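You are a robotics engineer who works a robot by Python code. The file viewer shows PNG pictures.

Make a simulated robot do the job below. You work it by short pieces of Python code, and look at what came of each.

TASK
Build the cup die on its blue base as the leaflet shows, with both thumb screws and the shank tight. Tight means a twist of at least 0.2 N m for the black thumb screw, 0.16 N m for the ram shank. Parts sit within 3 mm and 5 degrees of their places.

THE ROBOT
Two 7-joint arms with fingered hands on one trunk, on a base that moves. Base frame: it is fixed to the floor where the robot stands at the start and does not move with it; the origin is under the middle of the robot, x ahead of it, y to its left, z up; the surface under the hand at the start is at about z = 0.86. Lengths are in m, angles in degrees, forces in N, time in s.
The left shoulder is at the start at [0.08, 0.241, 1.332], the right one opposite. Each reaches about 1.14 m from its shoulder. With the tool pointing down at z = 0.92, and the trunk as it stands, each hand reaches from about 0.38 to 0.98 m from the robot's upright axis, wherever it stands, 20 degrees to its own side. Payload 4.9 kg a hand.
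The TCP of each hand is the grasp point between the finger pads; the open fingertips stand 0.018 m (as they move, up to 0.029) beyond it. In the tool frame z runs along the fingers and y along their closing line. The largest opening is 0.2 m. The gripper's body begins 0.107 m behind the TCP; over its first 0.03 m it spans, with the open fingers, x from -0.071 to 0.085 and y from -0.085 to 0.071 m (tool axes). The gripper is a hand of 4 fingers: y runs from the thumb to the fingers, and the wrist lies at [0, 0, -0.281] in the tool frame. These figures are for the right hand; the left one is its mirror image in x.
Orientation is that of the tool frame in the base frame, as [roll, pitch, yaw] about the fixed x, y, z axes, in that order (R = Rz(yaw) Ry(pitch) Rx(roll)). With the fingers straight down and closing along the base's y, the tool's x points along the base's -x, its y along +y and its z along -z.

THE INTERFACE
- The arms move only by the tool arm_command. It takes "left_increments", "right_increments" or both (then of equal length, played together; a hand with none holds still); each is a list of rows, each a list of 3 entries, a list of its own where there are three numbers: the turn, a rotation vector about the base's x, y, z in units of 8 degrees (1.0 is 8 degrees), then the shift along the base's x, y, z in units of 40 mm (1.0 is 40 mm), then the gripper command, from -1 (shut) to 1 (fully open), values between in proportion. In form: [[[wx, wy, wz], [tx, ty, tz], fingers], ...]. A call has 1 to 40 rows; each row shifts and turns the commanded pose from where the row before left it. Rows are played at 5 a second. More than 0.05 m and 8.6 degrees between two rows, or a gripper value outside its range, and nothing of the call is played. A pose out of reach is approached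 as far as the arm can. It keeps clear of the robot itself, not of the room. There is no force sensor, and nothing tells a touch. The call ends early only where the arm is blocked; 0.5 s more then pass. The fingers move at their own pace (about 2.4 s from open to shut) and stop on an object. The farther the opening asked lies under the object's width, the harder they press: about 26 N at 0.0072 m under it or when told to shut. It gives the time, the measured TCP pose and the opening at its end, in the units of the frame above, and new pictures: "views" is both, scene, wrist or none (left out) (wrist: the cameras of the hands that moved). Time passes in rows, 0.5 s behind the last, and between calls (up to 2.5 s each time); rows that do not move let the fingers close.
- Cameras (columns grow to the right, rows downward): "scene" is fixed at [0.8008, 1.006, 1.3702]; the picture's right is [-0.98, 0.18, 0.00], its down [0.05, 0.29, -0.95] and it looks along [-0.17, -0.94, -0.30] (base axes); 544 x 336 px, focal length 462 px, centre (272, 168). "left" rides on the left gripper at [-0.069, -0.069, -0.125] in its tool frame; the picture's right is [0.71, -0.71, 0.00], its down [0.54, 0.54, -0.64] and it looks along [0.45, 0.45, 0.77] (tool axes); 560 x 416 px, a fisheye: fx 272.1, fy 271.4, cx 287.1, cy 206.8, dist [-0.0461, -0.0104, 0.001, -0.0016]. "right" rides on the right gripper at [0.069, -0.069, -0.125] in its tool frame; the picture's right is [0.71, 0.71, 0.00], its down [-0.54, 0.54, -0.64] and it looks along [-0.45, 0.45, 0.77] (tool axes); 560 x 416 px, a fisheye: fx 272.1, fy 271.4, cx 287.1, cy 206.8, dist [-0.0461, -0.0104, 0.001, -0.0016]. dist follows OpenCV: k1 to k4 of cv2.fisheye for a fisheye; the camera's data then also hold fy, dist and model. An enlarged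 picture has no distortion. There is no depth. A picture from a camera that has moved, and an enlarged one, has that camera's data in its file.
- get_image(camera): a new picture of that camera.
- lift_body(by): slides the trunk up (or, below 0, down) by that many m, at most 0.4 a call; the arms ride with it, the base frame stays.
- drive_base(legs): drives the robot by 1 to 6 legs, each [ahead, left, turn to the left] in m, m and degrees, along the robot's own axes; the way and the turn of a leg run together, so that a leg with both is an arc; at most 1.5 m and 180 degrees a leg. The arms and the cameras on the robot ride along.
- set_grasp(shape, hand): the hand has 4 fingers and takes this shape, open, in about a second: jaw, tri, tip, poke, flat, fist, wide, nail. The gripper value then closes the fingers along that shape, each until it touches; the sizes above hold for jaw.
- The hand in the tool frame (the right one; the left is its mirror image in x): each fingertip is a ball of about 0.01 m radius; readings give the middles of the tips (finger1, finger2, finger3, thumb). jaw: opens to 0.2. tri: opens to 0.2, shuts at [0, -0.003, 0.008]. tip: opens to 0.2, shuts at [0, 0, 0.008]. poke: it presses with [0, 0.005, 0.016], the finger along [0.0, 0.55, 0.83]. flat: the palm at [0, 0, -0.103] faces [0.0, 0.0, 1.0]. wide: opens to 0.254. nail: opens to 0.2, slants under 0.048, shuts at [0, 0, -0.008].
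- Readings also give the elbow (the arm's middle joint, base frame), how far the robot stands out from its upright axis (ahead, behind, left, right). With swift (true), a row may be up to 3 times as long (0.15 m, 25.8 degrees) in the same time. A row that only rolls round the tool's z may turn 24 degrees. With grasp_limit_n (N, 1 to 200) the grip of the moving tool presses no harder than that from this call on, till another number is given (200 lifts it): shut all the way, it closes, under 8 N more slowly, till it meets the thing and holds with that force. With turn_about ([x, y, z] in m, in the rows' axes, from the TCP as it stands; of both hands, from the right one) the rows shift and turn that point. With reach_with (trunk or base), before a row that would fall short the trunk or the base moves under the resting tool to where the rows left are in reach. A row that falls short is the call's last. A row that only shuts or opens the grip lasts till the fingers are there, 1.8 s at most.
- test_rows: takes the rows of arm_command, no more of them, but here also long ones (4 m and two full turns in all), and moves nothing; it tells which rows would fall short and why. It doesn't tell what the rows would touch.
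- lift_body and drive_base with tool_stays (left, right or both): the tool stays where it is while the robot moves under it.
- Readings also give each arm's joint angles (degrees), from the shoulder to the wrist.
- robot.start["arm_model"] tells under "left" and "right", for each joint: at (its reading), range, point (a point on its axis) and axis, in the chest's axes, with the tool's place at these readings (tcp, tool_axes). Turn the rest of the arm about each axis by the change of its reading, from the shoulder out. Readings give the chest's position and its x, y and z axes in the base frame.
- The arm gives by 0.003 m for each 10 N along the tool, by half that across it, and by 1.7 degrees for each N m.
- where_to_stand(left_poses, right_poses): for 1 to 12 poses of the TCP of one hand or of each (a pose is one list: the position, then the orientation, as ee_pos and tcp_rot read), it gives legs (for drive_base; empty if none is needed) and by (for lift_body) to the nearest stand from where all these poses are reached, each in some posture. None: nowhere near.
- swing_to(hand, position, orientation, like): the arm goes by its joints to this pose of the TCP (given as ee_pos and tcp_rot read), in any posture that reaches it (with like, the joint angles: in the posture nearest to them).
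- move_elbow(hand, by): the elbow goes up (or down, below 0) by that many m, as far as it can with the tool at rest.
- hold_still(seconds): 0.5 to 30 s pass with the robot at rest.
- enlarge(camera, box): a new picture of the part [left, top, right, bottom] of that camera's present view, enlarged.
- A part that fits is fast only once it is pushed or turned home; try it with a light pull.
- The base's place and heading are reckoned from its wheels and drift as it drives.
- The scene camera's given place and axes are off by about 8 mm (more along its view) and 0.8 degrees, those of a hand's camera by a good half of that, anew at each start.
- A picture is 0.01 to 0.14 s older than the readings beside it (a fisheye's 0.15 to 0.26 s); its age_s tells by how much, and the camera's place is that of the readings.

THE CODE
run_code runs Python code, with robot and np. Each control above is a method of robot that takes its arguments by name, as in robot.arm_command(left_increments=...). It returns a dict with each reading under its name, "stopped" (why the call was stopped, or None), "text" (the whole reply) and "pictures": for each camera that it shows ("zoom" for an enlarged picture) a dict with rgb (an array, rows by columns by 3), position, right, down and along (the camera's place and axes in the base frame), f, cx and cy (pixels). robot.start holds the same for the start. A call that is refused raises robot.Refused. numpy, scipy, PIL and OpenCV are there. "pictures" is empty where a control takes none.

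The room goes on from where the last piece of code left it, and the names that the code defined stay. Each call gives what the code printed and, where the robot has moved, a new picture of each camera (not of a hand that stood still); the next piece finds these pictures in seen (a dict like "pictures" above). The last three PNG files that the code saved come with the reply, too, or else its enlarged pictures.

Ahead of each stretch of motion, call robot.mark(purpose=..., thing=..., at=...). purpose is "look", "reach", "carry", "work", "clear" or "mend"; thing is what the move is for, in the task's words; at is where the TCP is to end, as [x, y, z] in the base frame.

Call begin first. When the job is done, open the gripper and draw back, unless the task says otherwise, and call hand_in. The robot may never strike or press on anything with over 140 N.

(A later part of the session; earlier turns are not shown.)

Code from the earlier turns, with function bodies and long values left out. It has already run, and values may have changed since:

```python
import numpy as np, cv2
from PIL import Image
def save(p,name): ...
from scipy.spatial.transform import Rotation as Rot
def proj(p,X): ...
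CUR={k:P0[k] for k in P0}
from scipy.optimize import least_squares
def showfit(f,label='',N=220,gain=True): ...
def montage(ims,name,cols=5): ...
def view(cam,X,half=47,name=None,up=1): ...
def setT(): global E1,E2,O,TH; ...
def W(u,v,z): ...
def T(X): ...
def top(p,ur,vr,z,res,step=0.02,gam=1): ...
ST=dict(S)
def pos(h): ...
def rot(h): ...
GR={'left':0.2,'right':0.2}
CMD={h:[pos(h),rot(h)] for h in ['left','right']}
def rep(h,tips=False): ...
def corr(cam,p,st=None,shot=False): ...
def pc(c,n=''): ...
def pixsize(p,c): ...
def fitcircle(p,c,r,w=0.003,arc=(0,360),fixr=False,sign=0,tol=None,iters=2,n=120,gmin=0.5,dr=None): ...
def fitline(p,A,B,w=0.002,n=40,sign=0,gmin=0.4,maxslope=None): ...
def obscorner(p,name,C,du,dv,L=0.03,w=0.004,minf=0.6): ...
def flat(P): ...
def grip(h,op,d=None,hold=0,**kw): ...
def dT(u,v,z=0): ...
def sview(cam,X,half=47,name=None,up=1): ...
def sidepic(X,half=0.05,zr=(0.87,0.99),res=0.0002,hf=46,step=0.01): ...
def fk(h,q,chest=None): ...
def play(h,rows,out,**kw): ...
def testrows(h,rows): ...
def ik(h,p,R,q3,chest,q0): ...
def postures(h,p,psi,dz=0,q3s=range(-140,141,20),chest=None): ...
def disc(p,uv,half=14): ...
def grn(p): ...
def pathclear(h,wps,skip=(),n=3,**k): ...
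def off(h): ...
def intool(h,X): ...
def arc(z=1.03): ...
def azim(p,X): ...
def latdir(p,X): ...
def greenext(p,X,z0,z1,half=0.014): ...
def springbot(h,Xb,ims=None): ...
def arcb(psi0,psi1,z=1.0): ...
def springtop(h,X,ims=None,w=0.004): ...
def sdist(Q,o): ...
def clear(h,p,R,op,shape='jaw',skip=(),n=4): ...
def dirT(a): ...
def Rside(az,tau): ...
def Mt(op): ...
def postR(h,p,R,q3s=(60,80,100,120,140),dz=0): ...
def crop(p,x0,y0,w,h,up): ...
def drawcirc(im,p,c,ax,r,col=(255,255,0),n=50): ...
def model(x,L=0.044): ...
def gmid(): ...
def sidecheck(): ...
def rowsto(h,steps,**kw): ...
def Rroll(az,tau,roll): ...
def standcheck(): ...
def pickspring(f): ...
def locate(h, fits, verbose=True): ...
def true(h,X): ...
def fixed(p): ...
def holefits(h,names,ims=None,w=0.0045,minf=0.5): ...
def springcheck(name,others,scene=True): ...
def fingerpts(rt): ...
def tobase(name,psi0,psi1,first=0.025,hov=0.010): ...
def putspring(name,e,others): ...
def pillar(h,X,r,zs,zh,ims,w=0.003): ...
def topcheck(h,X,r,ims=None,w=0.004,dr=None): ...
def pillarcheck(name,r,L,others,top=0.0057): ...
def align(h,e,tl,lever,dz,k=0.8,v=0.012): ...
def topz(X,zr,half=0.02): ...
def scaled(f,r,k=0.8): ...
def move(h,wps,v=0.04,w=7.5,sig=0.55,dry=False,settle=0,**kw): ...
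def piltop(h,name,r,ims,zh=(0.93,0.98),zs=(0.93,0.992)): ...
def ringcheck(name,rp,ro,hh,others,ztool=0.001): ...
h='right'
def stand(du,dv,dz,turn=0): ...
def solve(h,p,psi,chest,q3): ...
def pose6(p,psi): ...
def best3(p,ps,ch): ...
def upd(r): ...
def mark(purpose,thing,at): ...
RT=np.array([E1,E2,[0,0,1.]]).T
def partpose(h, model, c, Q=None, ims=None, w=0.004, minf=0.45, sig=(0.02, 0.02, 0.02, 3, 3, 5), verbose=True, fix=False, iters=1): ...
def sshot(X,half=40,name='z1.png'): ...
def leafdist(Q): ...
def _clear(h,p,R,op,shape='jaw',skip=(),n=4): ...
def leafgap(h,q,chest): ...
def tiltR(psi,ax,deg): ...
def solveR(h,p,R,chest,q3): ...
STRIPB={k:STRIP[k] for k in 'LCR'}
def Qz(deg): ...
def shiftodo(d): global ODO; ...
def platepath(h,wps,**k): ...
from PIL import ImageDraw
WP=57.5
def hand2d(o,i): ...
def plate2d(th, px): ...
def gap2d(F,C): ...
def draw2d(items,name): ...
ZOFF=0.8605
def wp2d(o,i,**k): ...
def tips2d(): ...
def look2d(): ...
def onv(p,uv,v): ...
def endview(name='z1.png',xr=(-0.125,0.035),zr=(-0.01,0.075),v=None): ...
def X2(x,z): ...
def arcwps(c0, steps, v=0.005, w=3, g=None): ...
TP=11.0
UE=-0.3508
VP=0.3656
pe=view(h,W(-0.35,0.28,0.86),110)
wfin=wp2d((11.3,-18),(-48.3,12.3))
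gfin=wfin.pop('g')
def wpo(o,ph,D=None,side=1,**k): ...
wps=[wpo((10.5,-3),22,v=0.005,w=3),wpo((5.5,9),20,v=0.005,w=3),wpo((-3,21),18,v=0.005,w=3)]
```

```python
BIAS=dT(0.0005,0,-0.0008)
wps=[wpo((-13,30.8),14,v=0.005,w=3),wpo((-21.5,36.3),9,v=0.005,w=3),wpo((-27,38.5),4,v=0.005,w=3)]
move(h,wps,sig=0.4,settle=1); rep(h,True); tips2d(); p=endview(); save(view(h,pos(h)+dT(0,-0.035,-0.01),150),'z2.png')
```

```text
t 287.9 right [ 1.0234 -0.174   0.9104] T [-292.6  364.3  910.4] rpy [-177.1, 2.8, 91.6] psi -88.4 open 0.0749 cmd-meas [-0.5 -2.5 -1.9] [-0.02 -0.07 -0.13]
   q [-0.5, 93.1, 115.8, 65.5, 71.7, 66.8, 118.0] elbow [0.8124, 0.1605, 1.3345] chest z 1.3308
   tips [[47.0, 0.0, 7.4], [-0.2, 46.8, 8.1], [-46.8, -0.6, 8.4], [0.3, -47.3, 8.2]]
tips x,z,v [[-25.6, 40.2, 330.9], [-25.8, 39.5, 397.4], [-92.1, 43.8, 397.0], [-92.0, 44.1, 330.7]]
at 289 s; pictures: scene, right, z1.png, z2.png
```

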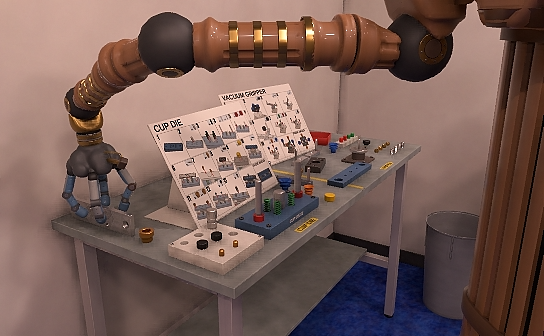

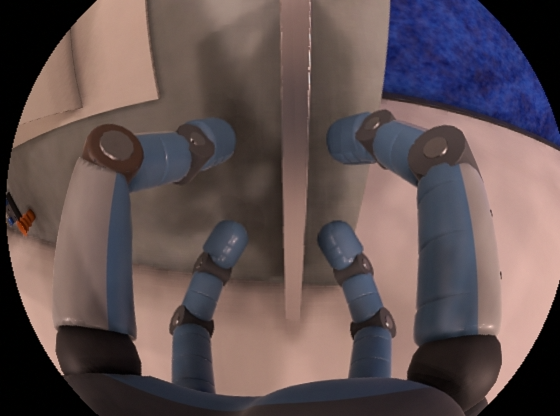

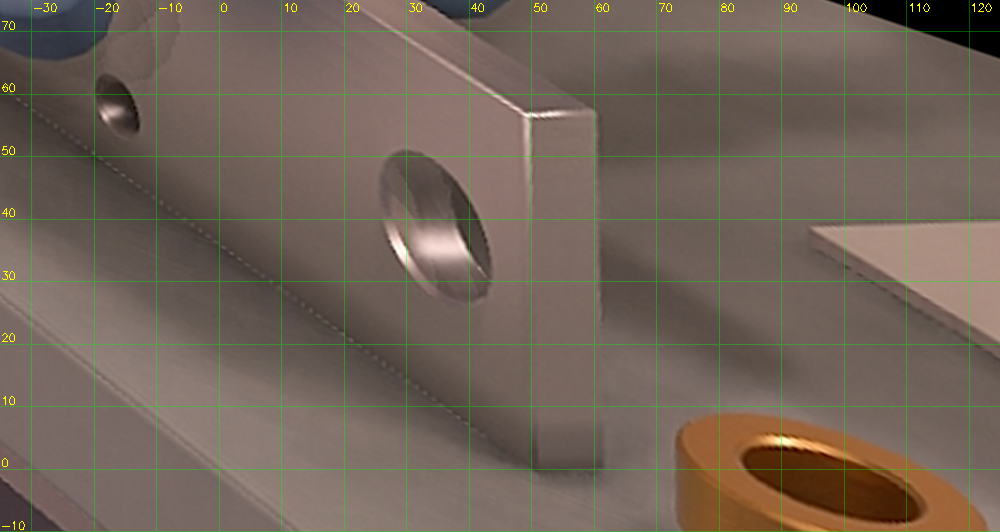

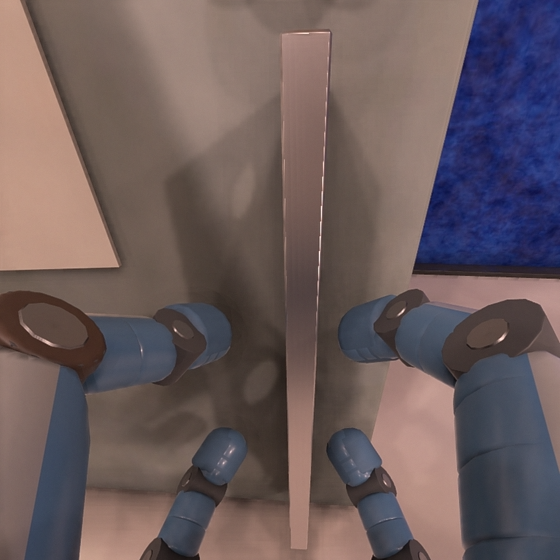

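```python
pe=view(h,W(UE+0.053,VP-0.03,0.915),130); save(top(pe,(-0.33,-0.27),(0.23,0.49),0.8605+0.0575,0.0003,0.01),'z2.png')
px=-47.7; items=[]
def io(i,ph,D): e=np.array([np.cos(np.radians(ph)),-np.sin(np.radians(ph))]); return tuple(np.array(i)+D*e),i
SEQ=[io((-69.7,42),0,33),io((-82.5,37),-6,35),io((-85.5,35.5),-6,66.8),io((-93,28),-5,66.8),io((-98,22.5),0,66.8),io((-101,21),9,66.8)]
for j,(o,i) in enumerate(SEQ):
    F,tc,ph,op=hand2d(o,i); th=90
    while th<180 and gap2d(F[1],plate2d(th+0.5,px))[0]>0 and j>0: th+=0.5
    C=plate2d(th,px); g,cp,nn=gap2d(F[1],C); go=gap2d(F[0],C)[0]; rho=np.linalg.norm(cp-C[3]); tx='inc %.0f phi %.0f op %.0f n %.0f go %.1f rho %.0f'%(180-th,ph,op,np.degrees(np.arctan2(nn[1],nn[0])),go,rho); print(np.round(o,1),i,tx,'corner-tip',(C[2]-i).round(1)); items.append((F,C,tx))
draw2d(items,'z1.png')
```

```text
[-36.7  42. ] (-69.7, 42) inc 90 phi -0 op 27 n 0 go 1.5 rho 42 corner-tip [11.  15.5]
[-47.7  40.7] (-82.5, 37) inc 70 phi -6 op 29 n 20 go 3.8 rho 43 corner-tip [ 4.1 17. ]
[-19.1  42.5] (-85.5, 35.5) inc 66 phi -6 op 74 n 24 go 33.2 rho 43 corner-tip [ 3.  16.8]
[-26.5  33.8] (-93, 28) inc 52 phi -5 op 74 n 38 go 25.7 rho 56 corner-tip [-1.1 17.3]
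[-31.2  22.5] (-98, 22.5) inc 46 phi -0 op 74 n 32 go 15.1 rho 58 corner-tip [-0.6 18.9]
[-35.   10.6] (-101, 21) inc 46 phi 9 op 74 n 21 go 6.6 rho 58 corner-tip [ 2. 20.]
at 289 s; pictures: z2.png, z1.png
```

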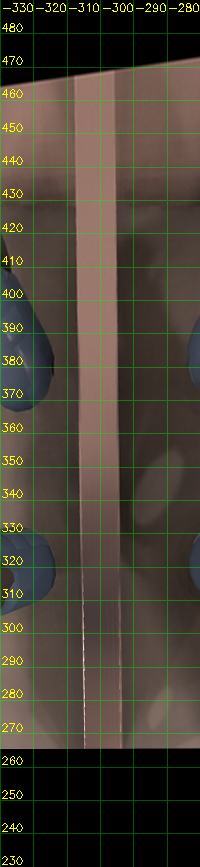

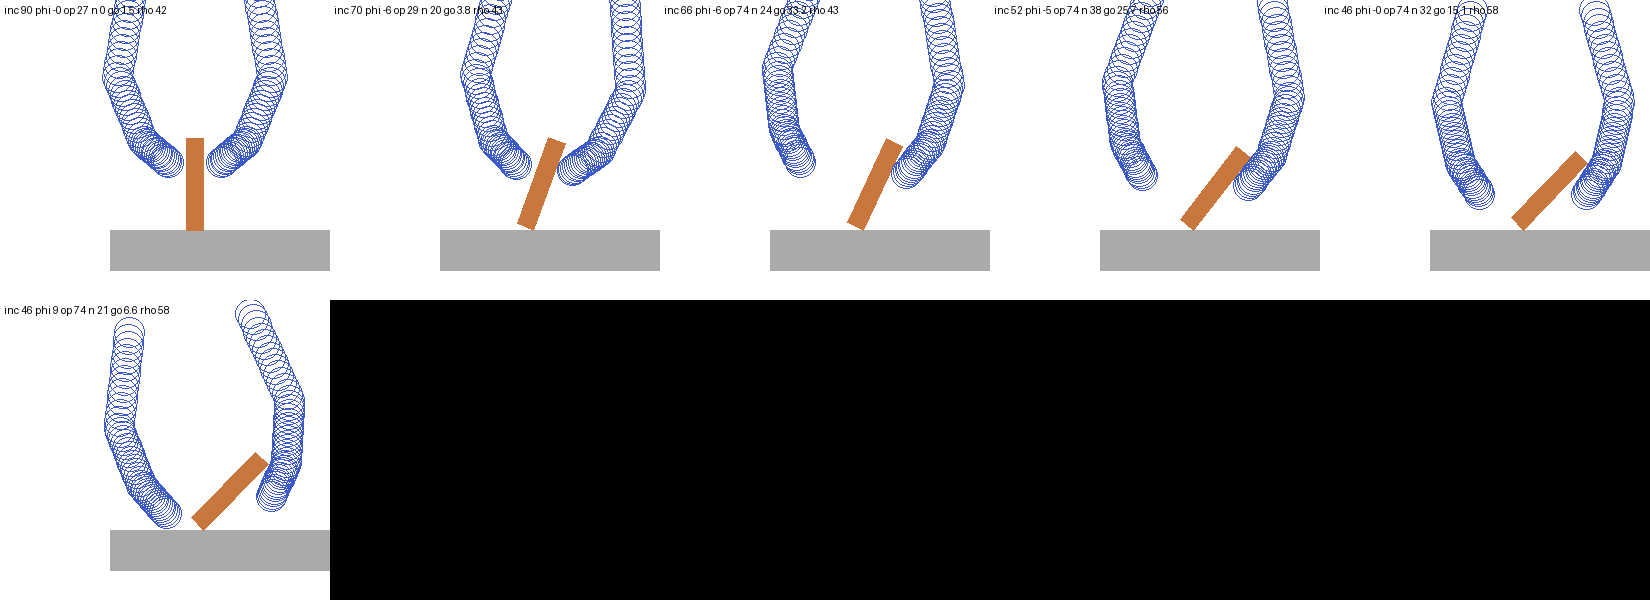

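```python
PSF=-88.0; SH=np.array([1.6,0]); VP=0.3650
def wpi(i,ph,D,**k): return wpo(np.array(i)+SH,ph,D=D,side=-1,**k)
BIAS=np.array([0,0,-0.002])
w0=wpi((-69.7,42),0,33); g0=w0.pop('g')
move(h,[dict(w0,v=0.005,w=3)],sig=0.3); tips2d()
grip(h,g0); tips2d()
BIAS=dT(0.0015,0,-0.002)
move(h,[wpi((-82.5,37),-6,34.5,v=0.004,w=2.5)],sig=0.35,settle=1); rep(h,True); tips2d(); p=endview(); save(view(h,pos(h)+dT(0,-0.035,-0.01),150),'z2.png')
```

```text
tips x,z,v [[-17.5, 43.3, 329.5], [-17.2, 42.3, 396.0], [-83.6, 42.1, 396.1], [-84.0, 42.6, 329.7]]
tips x,z,v [[-35.3, 42.7, 345.9], [-34.9, 42.4, 379.7], [-67.9, 42.9, 380.1], [-67.1, 42.9, 347.6]]
t 293.1 right [ 1.0194 -0.1799  0.906 ] T [-285.6  365.4  906. ] rpy [175.6, -4.0, 92.3] psi -87.7 open 0.0274 cmd-meas [-0.9 -0.3 -0.7] [ 0.19  0.11 -0.14]
   q [3.7, 96.0, 120.8, 68.8, 78.1, 66.5, 108.3] elbow [0.8092, 0.1312, 1.3541] chest z 1.3308
   tips [[24.8, 0.3, 8.0], [-0.6, 22.9, 8.3], [-24.3, 0.1, 8.8], [0.3, -23.7, 7.9]]
tips x,z,v [[-46.9, 39.3, 347.9], [-48.4, 39.0, 381.9], [-81.1, 35.1, 383.0], [-81.1, 35.8, 348.7]]
at 293 s; pictures: scene, right, z1.png, z2.png
```

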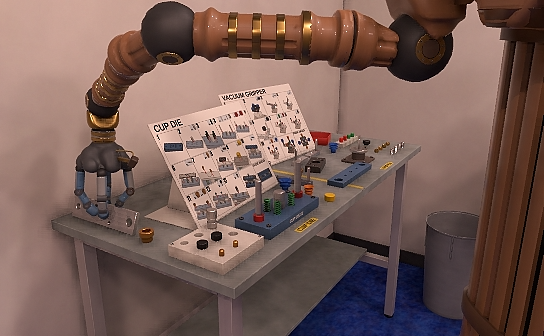

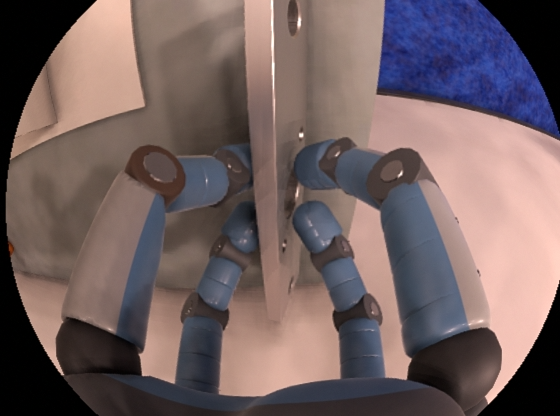

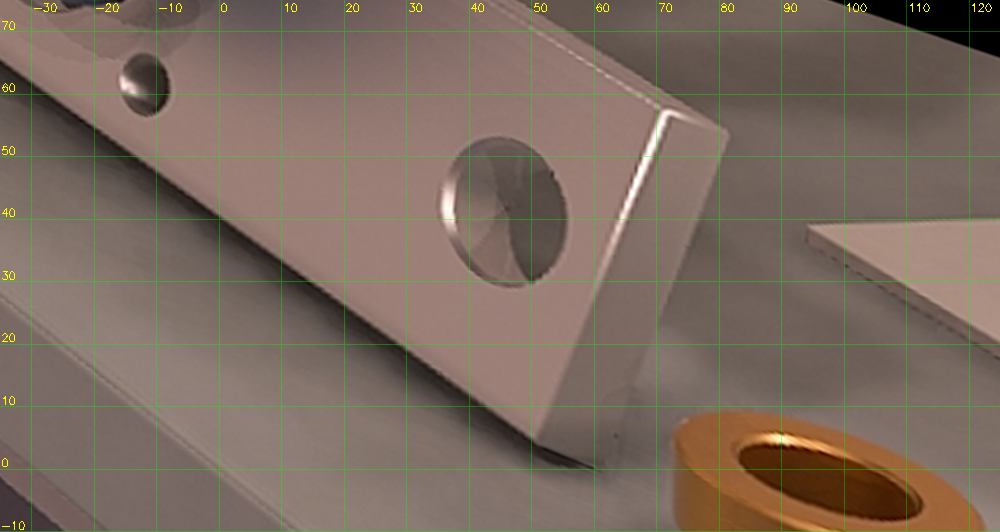

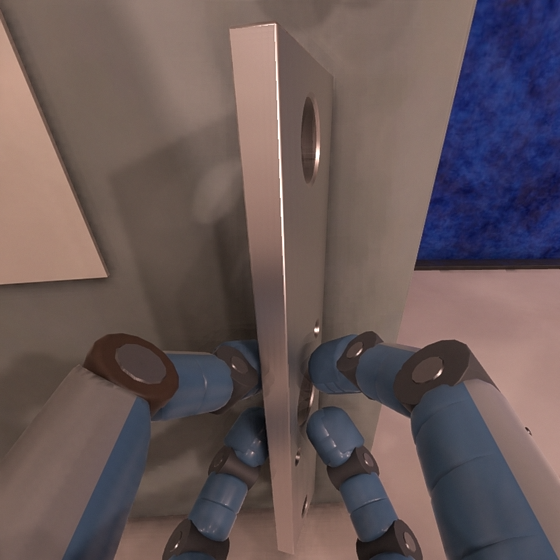

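```python
def rowsplan(h,wl,settle=1,**kw):
    rows=[];out=[]; p,R=CMD[h]
    for w_ in wl+[wl[-1]]*settle:
        rows.append([(np.degrees(Rot.from_matrix(w_['R']@R.T).as_rotvec())/8).tolist(),((w_['p']-p)/0.04).tolist(),float(w_['g']/0.1-1)]); p,R=w_['p'],w_['R']; out.append((p,R,w_['g']))
    t=testrows(h,rows)
    if not t.startswith('every row'): raise RuntimeError(t)
    return play(h,rows,out,**kw)
wl=[]
for k in range(1,8):
    s=k/7; BIAS=dT(0.0015-0.002*min(1,2*s),0,-0.002); wl.append(wpi((-82.5-1.5*s,37-1*s),-6,34.5+(66-34.5)*s))
for k,(i,ph) in enumerate([((-86.5,34.3),-6),((-89.5,31.8),-6),((-92.5,28.7),-5),((-95,25.8),-3.5),((-96.5,23.5),-2)]):
    BIAS=dT(-0.0005+0.0003*k,0,-0.002); wl.append(wpi(i,ph,66))
rowsplan(h,wl); rep(h,True); tips2d(); p=endview(); sshot(W(UE+0.065,VP-0.03,0.885),55,'z2.png')
```

```text
t 296.1 right [ 1.0211 -0.1773  0.8908] T [-288.7  364.9  890.8] rpy [178.5, -1.4, 92.3] psi -87.7 open 0.0744 cmd-meas [-0.4 -0.6  0.3] [-0.    0.07 -0.28]
   q [2.2, 93.6, 119.2, 67.0, 76.4, 65.6, 111.7] elbow [0.8132, 0.14, 1.3391] chest z 1.3303
   tips [[45.3, -0.3, 8.0], [-0.2, 46.1, 7.4], [-47.3, -0.8, 7.8], [0.3, -48.5, 8.0]]
tips x,z,v [[-30.6, 23.4, 332.1], [-28.9, 24.1, 397.1], [-95.3, 21.3, 398.3], [-96.5, 21.0, 330.9]]
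at 296 s; pictures: scene, right, z1.png, z2.png
```

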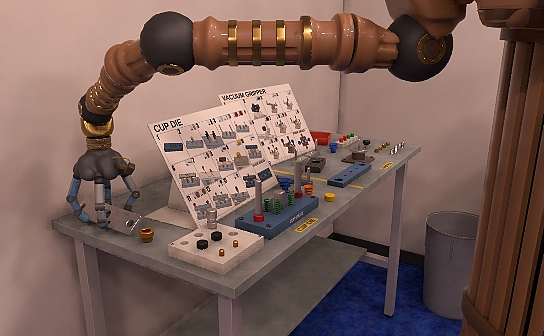

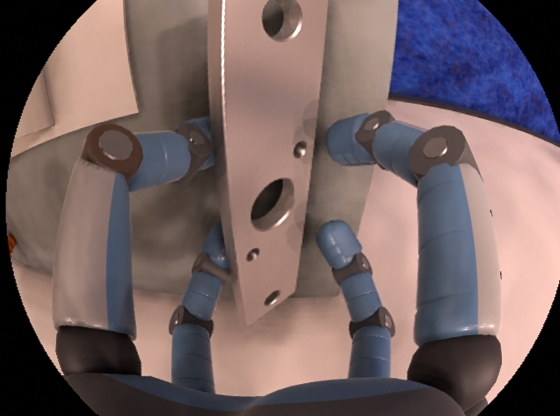

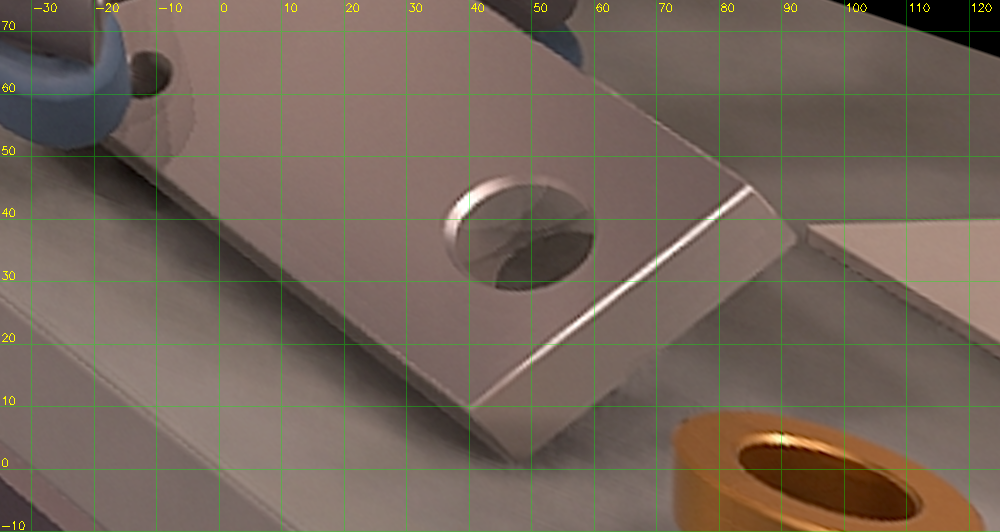

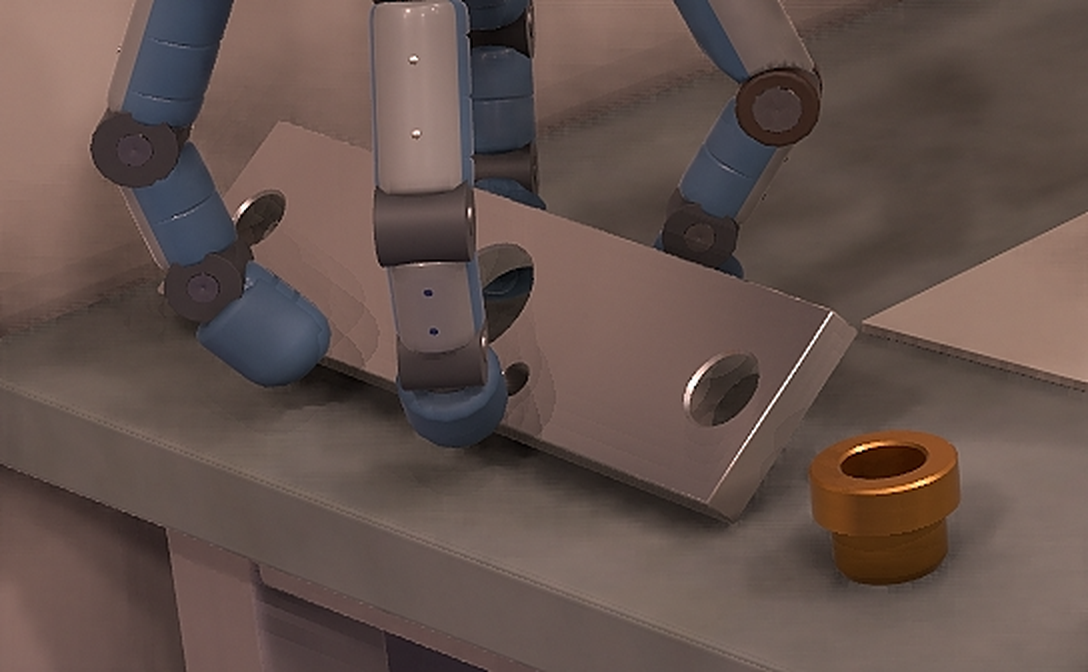

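```python
def inframe(p,c,Q):
    q=dict(p); q['position']=Q.T@(p['position']-c)
    for k in ('right','down','along'): q[k]=Q.T@p[k]
    return q
def partpose(h,model,c,Q=None,ims=None,w=0.004,minf=0.45,sig=(0.02,0.02,0.02,3,3,5),verbose=True,fix=False,iters=1,edges=None):
    Q=RT.copy() if Q is None else Q; c=np.array(c,float); pics={}
    def pic(k,X,half):
        if k not in pics:
            pics[k]=view(h,X,half)
            if fix: pics[k]=fixed(pics[k])
        return pics[k]
    for it in range(iters):
        F=[]; E=[]; ww=w if it==0 else min(w,0.0025 if it==1 and iters>2 else 0.0015)
        for k,(a,b,r_) in model.items():
            X=c+Q@[a,b,0]; uv=proj(corr(h,CUR[h]),X)
            if not(4<uv[0]<556 and 4<uv[1]<412): continue
            p=pic(k,X,max(18,1.7*r_/np.linalg.norm(X-CUR[h]['position'])*272)); f=fitcircle(inframe(p,c,Q),np.array([a,b,0.]),r_,ww,dr=max(0.0004,0.03*r_))
            if f is None: continue
            if ims is not None and it==iters-1: ims.append(showfit(f,'%s %.2f'%(k,f['frac']),200))
            d=c+Q@f['c']-p['position']
            if f['frac']>minf: F.append((k,p['position'],d/np.linalg.norm(d),np.array([a,b,0]),f))
        for j,(A,B) in enumerate(edges or []):
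            A=np.array(A); B=np.array(B); p=pic('e%d'%j,c+Q@(A+B)/2,60); l=fitline(inframe(p,c,Q),A,B,ww,maxslope=0.1)
            if l and l['frac']>0.6:
                n=np.cross(c+Q@l['A']-p['position'],c+Q@l['B']-p['position']); E.append((j,p['position'],n/np.linalg.norm(n),A,B))
        def res(x):
            R=Rot.from_rotvec(RT@x[3:]).as_matrix()@Q; o=[]
            for k,P,d,m,f in F: v=c+RT@x[:3]+R@m-P; o+=list((v-d*(v@d))/((0.0001 if f['frac']>0.7 else 0.00025)*(2 if k[0]=='d' else 1)))
            for j,P,n,A,B in E: o+=[(c+RT@x[:3]+R@m-P)@n/0.00025 for m in (A,B)]
            return np.r_[o,x[:3]/np.array(sig[:3]),x[3:]/np.radians(sig[3:])]
        s=least_squares(res,np.zeros(6),x_scale=1e-3,loss='soft_l1',f_scale=2); x=s.x
        c=c+RT@x[:3]; Q=Rot.from_rotvec(RT@x[3:]).as_matrix()@Q
    if verbose:
        A_=RT.T@Q; print('centre T',(T(c)*1e3).round(2),'yaw %.2f'%np.degrees(np.arctan2(A_[1,0],A_[0,0])),'long-axis rise %.2f'%np.degrees(np.arcsin(A_[2,0])),'cross rise %.2f'%np.degrees(np.arcsin(A_[2,1])),'from TCP (T axes)',(RT.T@(c-pos(h))*1e3).round(2))
        print('   ',[(k,round(float(f['r'])*2e3,2),round(f['frac'],2),round(float(e),1)) for (k,_,_,_,f),e in zip(F,np.linalg.norm(s.fun[:3*len(F)].reshape(-1,3),axis=1))],[e[0] for e in E],s.fun[3*len(F):-6].round(1))
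    return c,Q
STRIP={'L':(-.1,0,.0084),'C':(0,0,.0164),'R':(.1,0,.0104),'dL':(-.03,.017,.0052),'dR':(.03,-.017,.0052)}
Q0=Rot.from_rotvec(-E2*np.radians(38.5)).as_matrix()@Qz(-89.5); c0=X2(-44-22.5+6.2,17.9+7.8)
ims=[]; c,Q=partpose(h,STRIP,c0,Q0,ims=ims,sig=(0.02,0.02,0.02,1,2,5),iters=3,w=0.005); montage(ims,'z1.png')
def plate_xz(c,Q):
    L=[]
    for b,z in [(-1,-.010),(1,-.010),(1,.001),(-1,.001)]:
        X=c+Q@[0,b*.02875,z]; L.append([(UE-T(X)[0])*1e3,(X[2]-ZOFF)*1e3])
    print('plate corners',np.round(L,1).tolist()); return np.array(L)
C=plate_xz(c,Q)
```

```text
centre T [-289.03  367.72  886.13] yaw -89.45 long-axis rise 0.31 cross rise 38.50 from TCP (T axes) [-0.37  2.84 -4.67]
    [('R', 20.06, 0.59, 0.0)] [] []
plate corners [[-45.5, -0.1], [-90.5, 35.7], [-83.6, 44.3], [-38.6, 8.5]]
at 296 s; pictures: z1.png
```

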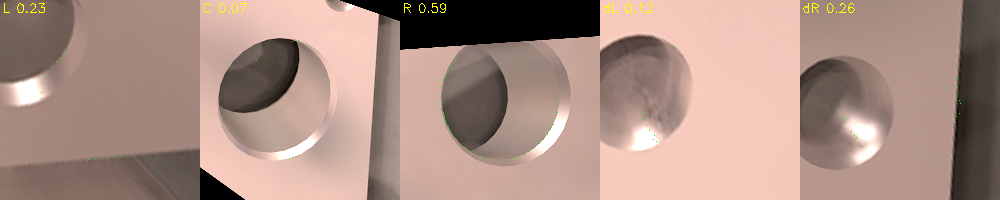

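```python
Q0=Rot.from_euler('z',-2.5,degrees=True).as_matrix()@Rot.from_rotvec(-E2*np.radians(41)).as_matrix()@Qz(-89.5); c0=X2(-64,27)+dT(0,0.001)
ims=[]; c,Q=partpose(h,STRIP,c0,Q0,ims=ims,sig=(0.02,0.02,0.02,2,5,5),iters=3,w=0.006,minf=0.35); montage(ims,'z1.png'); C=plate_xz(c,Q)
p=view(h,c,150); im=Image.fromarray(p['rgb']); d=ImageDraw.Draw(im)
for z in (0.001,-0.010):
    pts=[tuple(proj(p,c+Q@[a*.118,b*.02875,z])) for a,b in [(-1,-1),(1,-1),(1,1),(-1,1),(-1,-1)]]; d.line(pts,fill=(0,255,0) if z>0 else (255,255,0))
im.save('z2.png')
```

```text
centre T [-284.82  367.28  887.67] yaw -92.04 long-axis rise 0.01 cross rise 42.02 from TCP (T axes) [ 3.85  2.4  -3.13]
    [('L', 16.83, 0.64, 0.6), ('C', 32.71, 0.93, 2.0), ('R', 20.9, 0.68, 0.8), ('dL', 10.61, 0.94, 2.8), ('dR', 10.64, 0.93, 3.2)] [] []
plate corners [[-51.3, 0.5], [-94.0, 39.0], [-86.7, 47.2], [-44.0, 8.7]]
at 296 s; pictures: z1.png, z2.png
```

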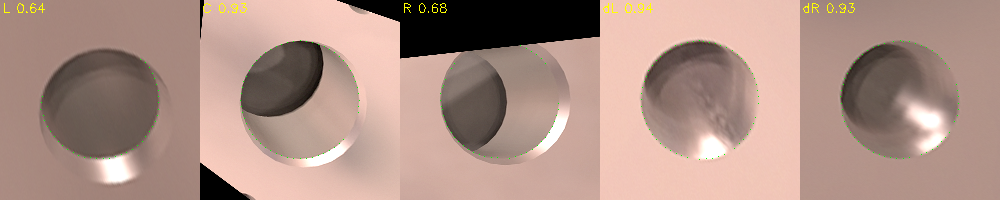

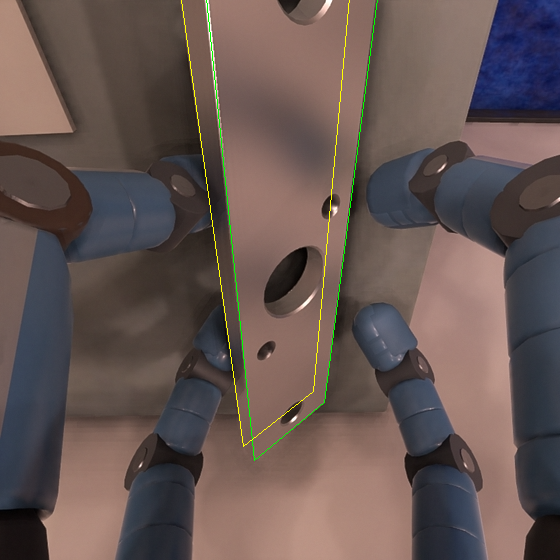

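```python
from scipy.optimize import minimize
def corners(s):
    a=np.radians(s[2]); e=np.array([-np.cos(a),np.sin(a)]); n=np.array([np.sin(a),np.cos(a)]); c0=np.array(s[:2])
    return np.array([c0-e*WP/2-n*TP/2,c0+e*WP/2-n*TP/2,c0+e*WP/2+n*TP/2,c0-e*WP/2+n*TP/2])
def energy(s,F,table=True,k=0.3):
    C=corners(s); E=s[1]
    for G in F: g=gap2d(G,C)[0]-0.7; E+=0.5*k*min(g,0)**2
    if table:
        for P in C[:2]:
            if P[0]<0: E+=5*min(max(P[1],P[0]),0)**2
        e=(C[1]-C[0])/WP; n=(C[3]-C[0])/TP; a=-C[0]@e
        if 0<a<WP: E+=5*max(-C[0]@n,0)**2
    return E
def simulate(SEQ,s,D=66.3,n=6,name='z1.png'):
    items=[]
    for j in range(len(SEQ)):
        for t in np.linspace(0,1,n+1)[1:]:
            a=np.array(SEQ[max(j-1,0)])*(1-t)+np.array(SEQ[j])*t; e=np.array([np.cos(np.radians(a[2])),-np.sin(np.radians(a[2]))]); o=a[:2]; i=o-D*e; F=hand2d(o,i)[0]
            s=minimize(lambda x:energy(x,F)+0.004*np.sum((x-s)**2),s,method='Nelder-Mead',options=dict(xatol=0.02,fatol=1e-4,initial_simplex=s+np.vstack([np.zeros(3),np.eye(3)*0.5]))).x
        C=corners(s); up=np.array([-e[1],e[0]]); tx='inc %.0f phi %.0f hi %.1f ho %.1f foot %.1f'%(s[2],a[2],(C[1]-i)@up,(C[0]-o)@up,C[0][0]); print(o.round(1),i.round(1),tx); items.append((F,C,tx))
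    draw2d(items,name); return s
s0=np.array([C[:,0].mean(),C[:,1].mean(),41.5])
simulate([(-33.2,11.3,9.5),(-10,11.3,9.5),(10.8,11.3,9.5),(11,3,13),(11,-4,16),(11,-10,20),(11,-15,24)],s0)
```

```text
[-33.2  11.3] [-98.6  22.2] inc 36 phi 10 hi 12.2 ho -13.7 foot -47.9
[-10.   11.3] [-75.4  22.2] inc 36 phi 10 hi 12.2 ho -13.7 foot -24.8
[10.8 11.3] [-54.6  22.2] inc 36 phi 10 hi 12.2 ho -13.7 foot -4.0
[11.  3.] [-53.6  17.9] inc 32 phi 13 hi 13.5 ho -5.6 foot -0.8
[11. -4.] [-52.7  14.3] inc 28 phi 16 hi 12.1 ho -0.1 foot 3.5
[ 11. -10.] [-51.3  12.7] inc 22 phi 20 hi 7.8 ho 5.7 foot 8.9
[ 11. -15.] [-49.6  12. ] inc -0 phi 24 hi -7.1 ho 16.3 foot 17.5
at 296 s; pictures: z1.png
```

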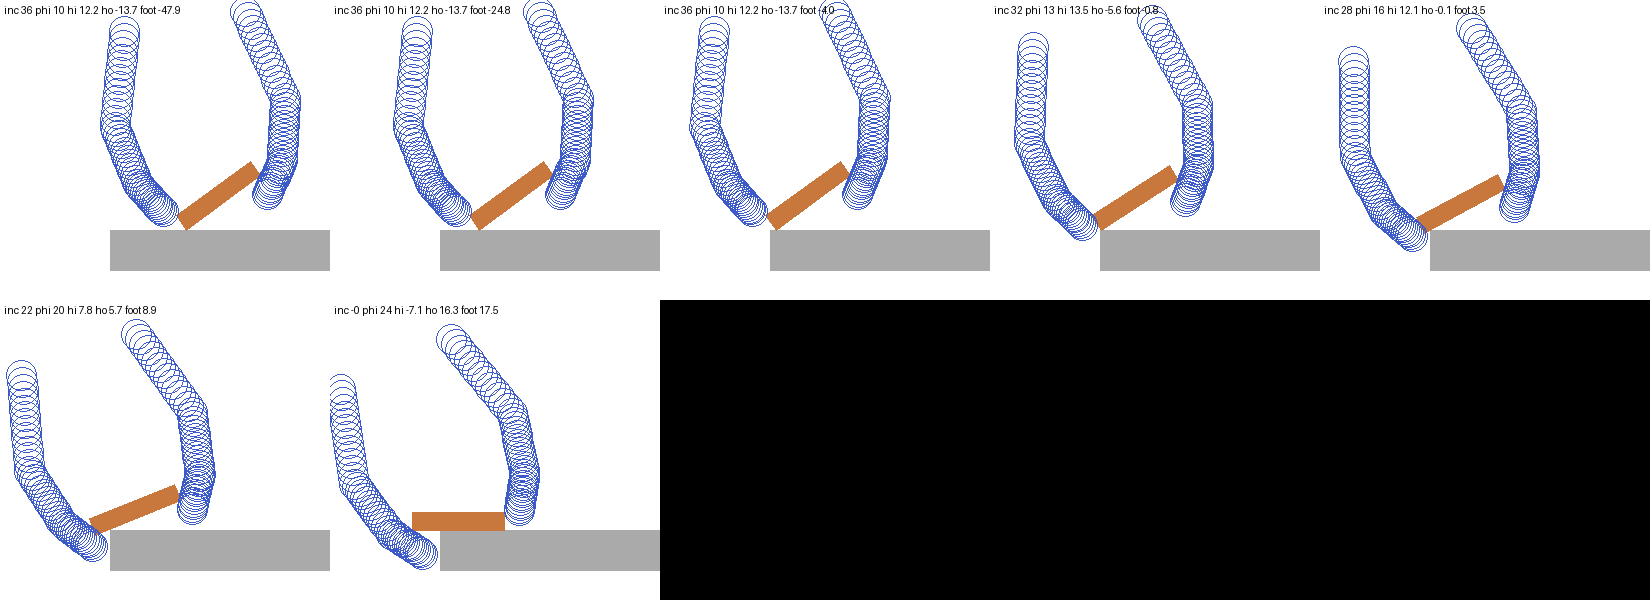

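```python
PSF=-88.8; VP=0.3665; BIAS=dT(-0.0005,0,-0.0005)
wps=[wpo((-30.5,17),4,v=0.004,w=2.5),wpo((-31,11.8),9.5,v=0.004,w=2.5),wpo((-2,11.8),9.5,v=0.006)]
move(h,wps,sig=0.4,settle=1); rep(h,True); tips2d()
Q0=Rot.from_rotvec(-E2*np.radians(37)).as_matrix()@Qz(-90.5); c0=X2(-34.5,25.5)+dT(0,0.001)
ims=[]; c,Q=partpose(h,STRIP,c0,Q0,ims=ims,sig=(0.02,0.02,0.02,2,5,5),iters=3,w=0.006,minf=0.35); montage(ims,'z2.png'); C=plate_xz(c,Q); p=endview()
```

```text
t 299.3 right [ 1.0441 -0.1556  0.887 ] T [-320.2  366.5  887. ] rpy [-173.2, 6.3, 91.7] psi -88.3 open 0.0742 cmd-meas [-1.5 -1.5 -1.9] [-0.42 -0.08 -0.1 ]
   q [-1.9, 88.5, 113.1, 58.4, 69.0, 68.2, 127.1] elbow [0.8142, 0.1727, 1.3032] chest z 1.3304
   tips [[45.3, -0.3, 8.0], [0.2, 47.1, 8.2], [-45.2, 0.5, 7.6], [-0.2, -46.4, 7.8]]
tips x,z,v [[-0.4, 13.7, 334.3], [1.1, 12.8, 399.7], [-63.0, 23.9, 398.8], [-64.3, 24.3, 333.8]]
centre T [-321.27  367.43  886.65] yaw -90.78 long-axis rise 0.10 cross rise 40.25 from TCP (T axes) [-1.03  0.89 -0.35]
    [('L', 16.92, 0.69, 0.4), ('C', 32.77, 0.93, 2.0), ('R', 20.67, 0.72, 0.3), ('dL', 10.59, 0.93, 2.4), ('dR', 10.57, 0.92, 3.4)] [] []
plate corners [[-14.0, -0.1], [-57.9, 37.1], [-50.8, 45.5], [-6.9, 8.3]]
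at 299 s; pictures: scene, right, z2.png, z1.png
```

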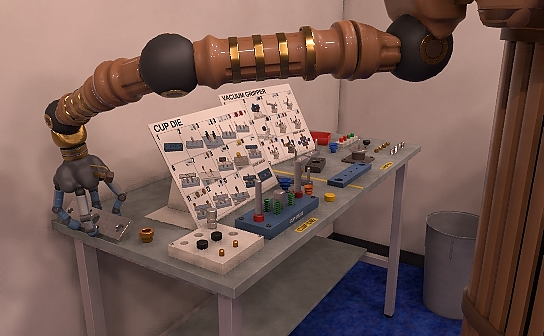

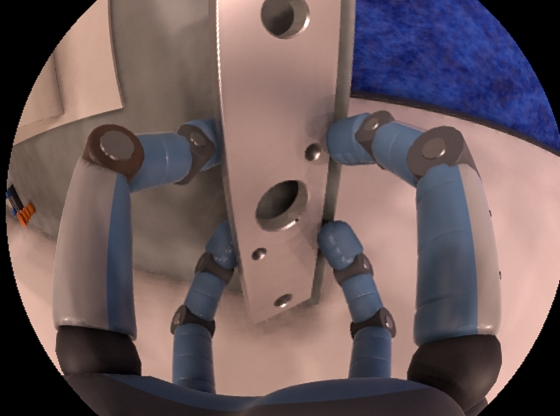

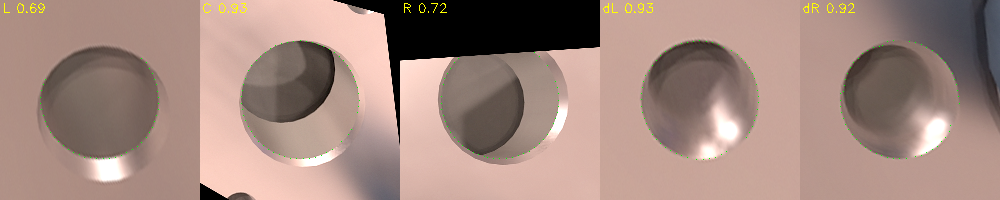

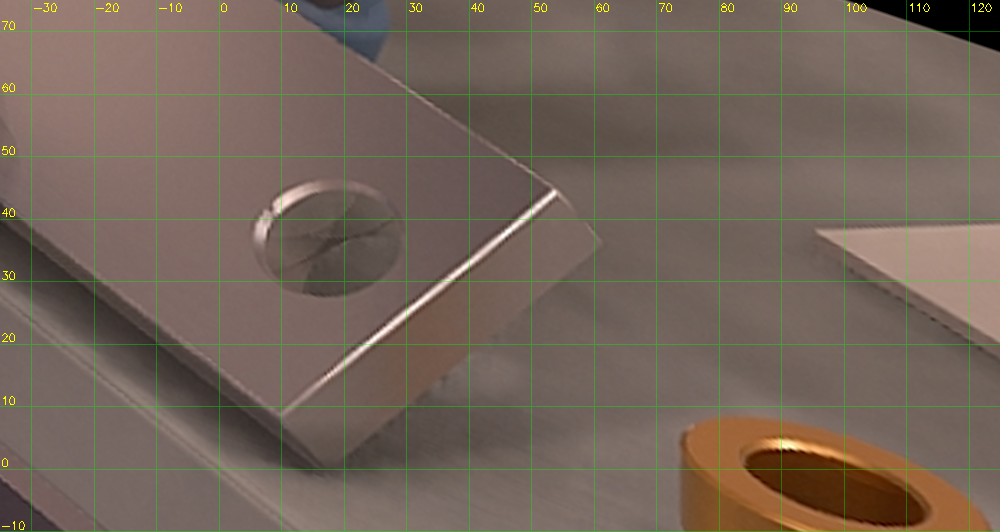

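```python
BIAS=dT(0.0015,0,-0.002)
wps=[wpo((10,11),10,v=0.005,w=2.5),wpo((11.3,3),13,v=0.003,w=2.5),wpo((11.3,-4.5),16.5,v=0.003,w=2.5)]
move(h,wps,sig=0.4,settle=1); rep(h,True); tips2d()
Q0=Rot.from_rotvec(-E2*np.radians(31)).as_matrix()@Qz(-90.5); c0=X2(-18,22)+dT(0,0.001)
ims=[]; c,Q=partpose(h,STRIP,c0,Q0,ims=ims,sig=(0.02,0.02,0.02,2,5,5),iters=3,w=0.006,minf=0.35); C=plate_xz(c,Q); p=endview(xr=(-0.08,0.05),zr=(-0.03,0.055)); sshot(W(UE+0.01,VP-0.03,0.875),50,'z2.png')
```

```text
t 301.6 right [ 1.0502 -0.1484  0.8749] T [-329.7  366.   874.9] rpy [-168.1, 11.5, 92.7] psi -87.3 open 0.0717 cmd-meas [ 1.5  0.8 -3.9] [-0.11 -0.11 -0.27]
   q [-2.6, 84.4, 109.6, 51.5, 64.8, 70.6, 135.4] elbow [0.8134, 0.1773, 1.2704] chest z 1.3309
   tips [[46.5, -0.2, 8.9], [0.8, 46.7, 9.1], [-47.0, -0.9, 9.3], [0.0, -48.2, 8.9]]
tips x,z,v [[7.7, -3.4, 332.9], [8.6, -3.9, 398.4], [-56.2, 15.0, 398.7], [-56.4, 15.6, 332.0]]
centre T [-331.13  367.56  884.25] yaw -92.21 long-axis rise 0.16 cross rise 30.34 from TCP (T axes) [-1.46  1.56  9.35]
    [('L', 16.83, 0.68, 0.1), ('C', 32.69, 0.97, 1.9), ('R', 20.59, 0.68, 0.3), ('dL', 10.56, 0.97, 1.7), ('dR', 10.6, 0.95, 3.0)] [] []
plate corners [[0.1, 0.6], [-49.5, 29.6], [-44.0, 39.1], [5.6, 10.1]]
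at 302 s; pictures: scene, right, z1.png, z2.png
```

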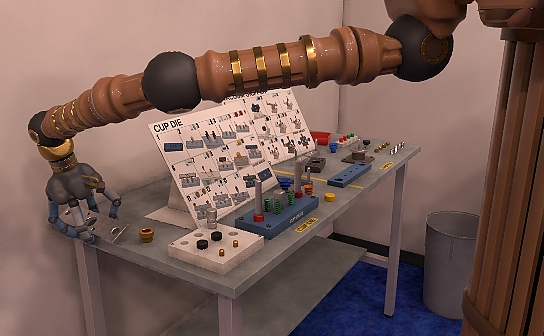

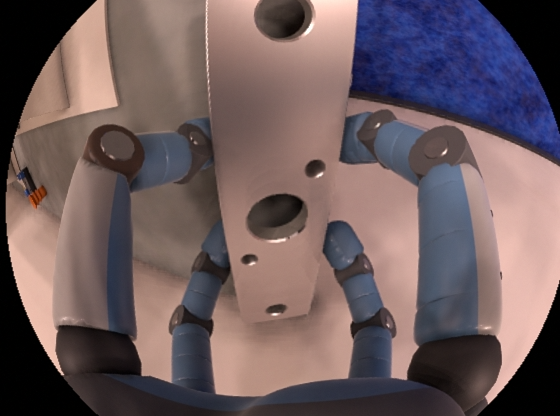

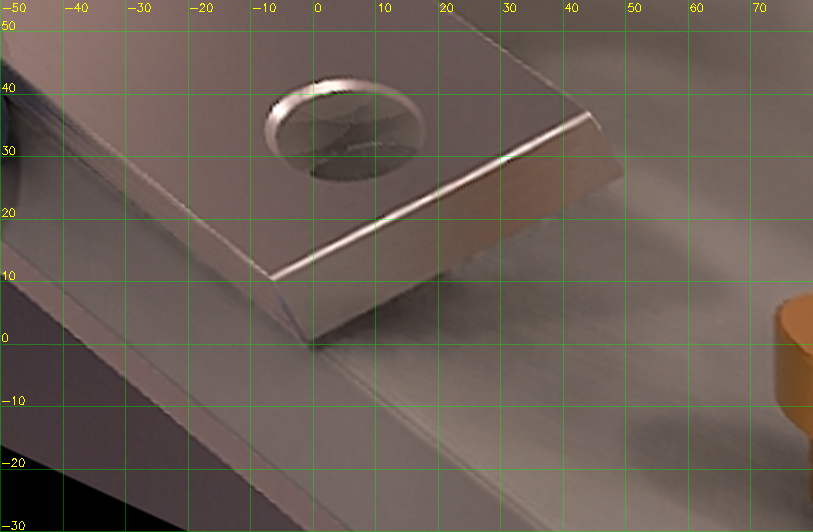

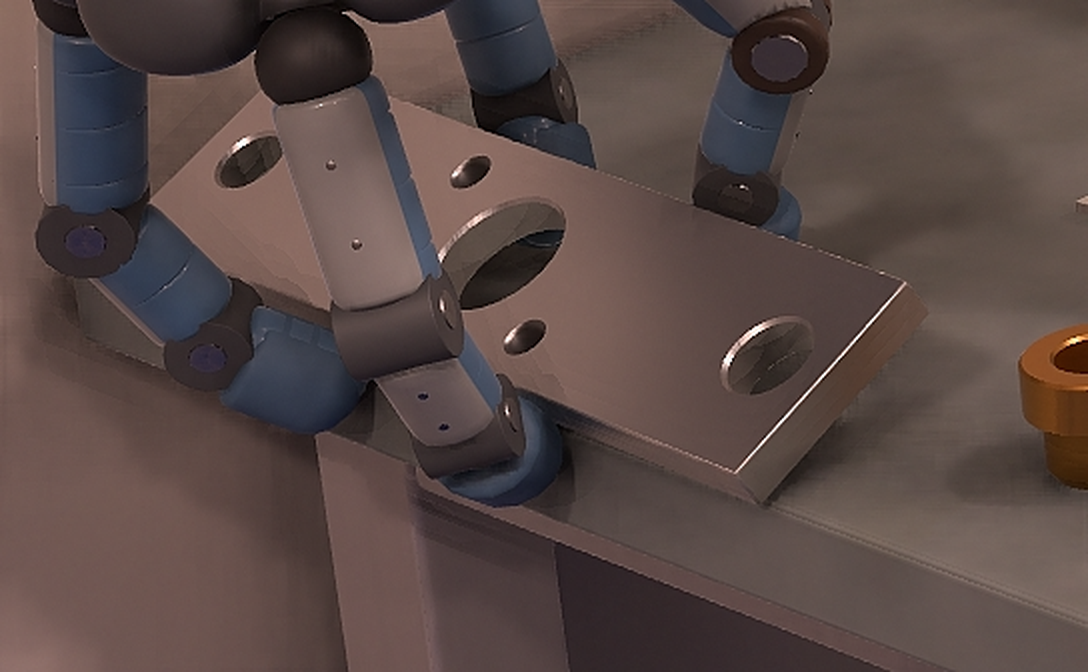

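```python
BIAS=dT(0,0,-0.003)
move(h,[wpo((11.8,-9),19.5,v=0.003,w=2)],sig=0.35,settle=0); tips2d()
grip(h,0.055,hold=1,grasp_limit_n=12); rep(h,True); tips2d()
Q0=Rot.from_rotvec(-E2*np.radians(26)).as_matrix()@Qz(-91); c0=X2(-15,19.5)+dT(0,0.001)
ims=[]; c,Q=partpose(h,STRIP,c0,Q0,ims=ims,sig=(0.02,0.02,0.02,2,5,5),iters=3,w=0.006,minf=0.35); C=plate_xz(c,Q)
def intoolpose(c,Q):
    R=rot(h); F=np.array([[1,-1,0],[1,1,0],[0,0,-np.sqrt(2)]]).T/np.sqrt(2); F[:,1]=np.cross(F[:,2],F[:,0]); A=F.T@R.T@Q; x=F.T@R.T@(c-pos(h))*1e3
    print('in hand: centre (along,across,up)',x.round(2),'yaw %.2f rise-along %.2f rise-across %.2f'%(np.degrees(np.arctan2(A[1,0],A[0,0])),np.degrees(np.arcsin(A[2,0])),np.degrees(np.arcsin(A[2,1]))))
    tp=(Q.T@(pos(h)+np.array(ST[h+'_fingertips'])@R.T-c).T).T*1e3; print('   tips in part frame',tp.round(1).tolist())
intoolpose(c,Q); sshot(W(UE+0.01,VP-0.03,0.875),50,'z2.png')
```

```text
tips x,z,v [[9.3, -4.7, 332.1], [9.3, -4.9, 399.0], [-53.2, 16.4, 399.5], [-54.5, 17.0, 332.7]]
t 308.4 right [ 1.0529 -0.1455  0.8689] T [-333.6  365.9  868.9] rpy [-165.9, 13.6, 93.0] psi -87.0 open 0.0747 cmd-meas [ 0.8  0.  -1.8] [-0.09 -0.08 -0.09]
   q [-2.4, 82.7, 108.0, 48.1, 63.0, 72.1, 139.0] elbow [0.8131, 0.1747, 1.2602] chest z 1.3298
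   tips [[47.2, -0.9, 8.1], [-0.3, 47.1, 7.3], [-46.2, -0.1, 8.9], [0.2, -46.1, 8.2]]
tips x,z,v [[11.0, -10.1, 331.9], [11.5, -9.6, 399.5], [-51.0, 10.9, 398.5], [-50.5, 11.5, 333.2]]
centre T [-336.19  367.73  882.85] yaw -90.51 long-axis rise -0.40 cross rise 25.94 from TCP (T axes) [-2.57  1.79 13.95]
    [('R', 19.74, 0.46, 0.0), ('dR', 9.56, 0.65, 0.0)] [] []
plate corners [[6.9, 0.8], [-44.8, 25.9], [-40.0, 35.8], [11.7, 10.7]]
in hand: centre (along,across,up) [-1.77  2.23 14.01] yaw -0.57 rise-along -0.29 rise-across 6.45
   tips in part frame [[36.2, -36.9, -17.9], [-31.3, -37.8, -17.3], [-31.0, 27.4, -26.3], [34.3, 27.9, -25.3]]
at 308 s; pictures: scene, right, z2.png
```

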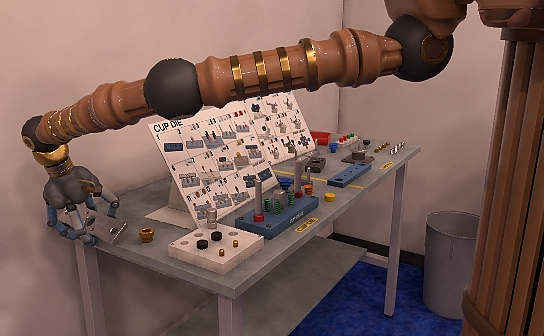

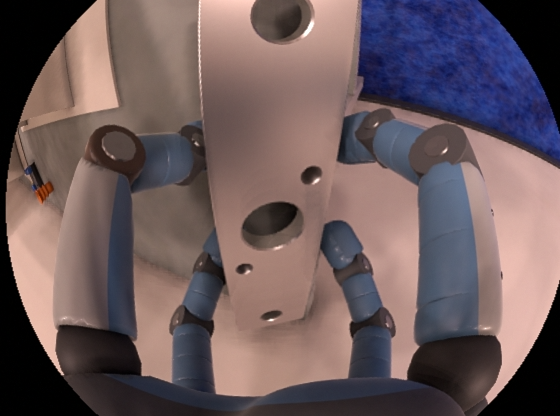

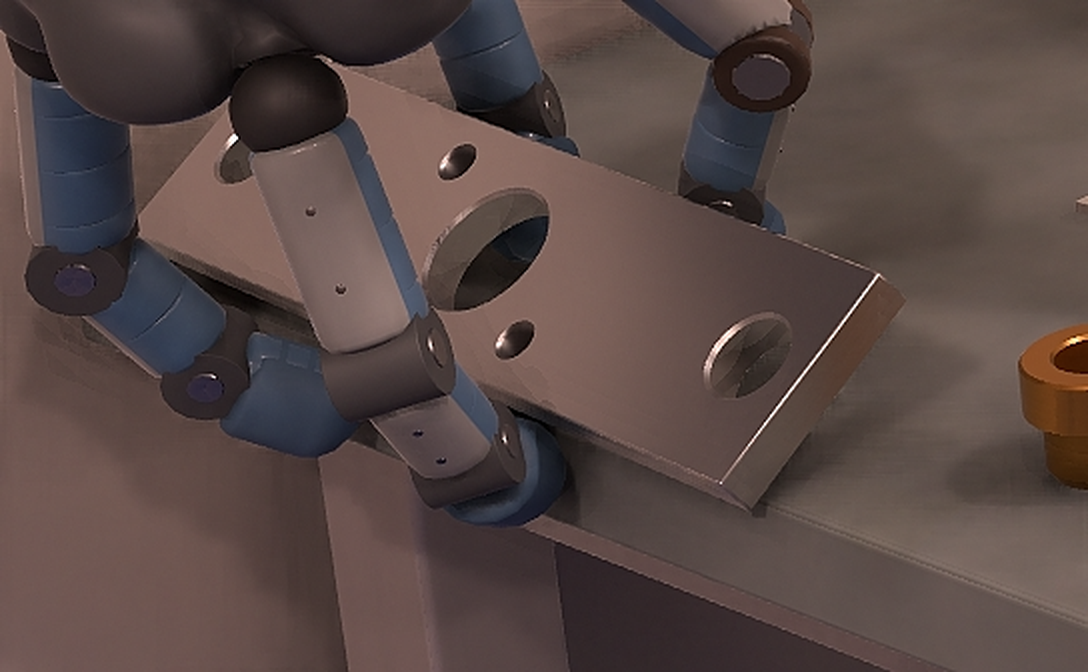

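```python
p=endview(xr=(-0.08,0.05),zr=(-0.03,0.06))
Q0=Rot.from_rotvec(-E2*np.radians(33)).as_matrix()@Qz(-91); c0=X2(-15,24.5)+dT(0,0.001)
ims=[]; c,Q=partpose(h,STRIP,c0,Q0,ims=ims,sig=(0.02,0.02,0.02,2,5,5),iters=3,w=0.006,minf=0.35); C=plate_xz(c,Q); intoolpose(c,Q); montage(ims,'z2.png')
```

```text
centre T [-335.68  367.6   885.1 ] yaw -93.21 long-axis rise 0.27 cross rise 36.47 from TCP (T axes) [-2.05  1.65 16.2 ]
    [('L', 15.95, 0.63, 0.3), ('C', 32.51, 0.63, 2.9), ('R', 21.7, 0.57, 0.7), ('dL', 10.57, 0.87, 0.9), ('dR', 10.66, 0.94, 1.5)] [] []
plate corners [[2.0, -0.5], [-44.1, 33.6], [-37.6, 42.5], [8.6, 8.3]]
in hand: centre (along,across,up) [-1.63  3.47 15.96] yaw -2.89 rise-along 1.24 rise-across 16.99
   tips in part frame [[36.9, -40.1, -13.7], [-30.5, -43.1, -10.5], [-32.9, 19.4, -31.2], [32.3, 22.1, -32.7]]
at 308 s; pictures: z1.png, z2.png
```

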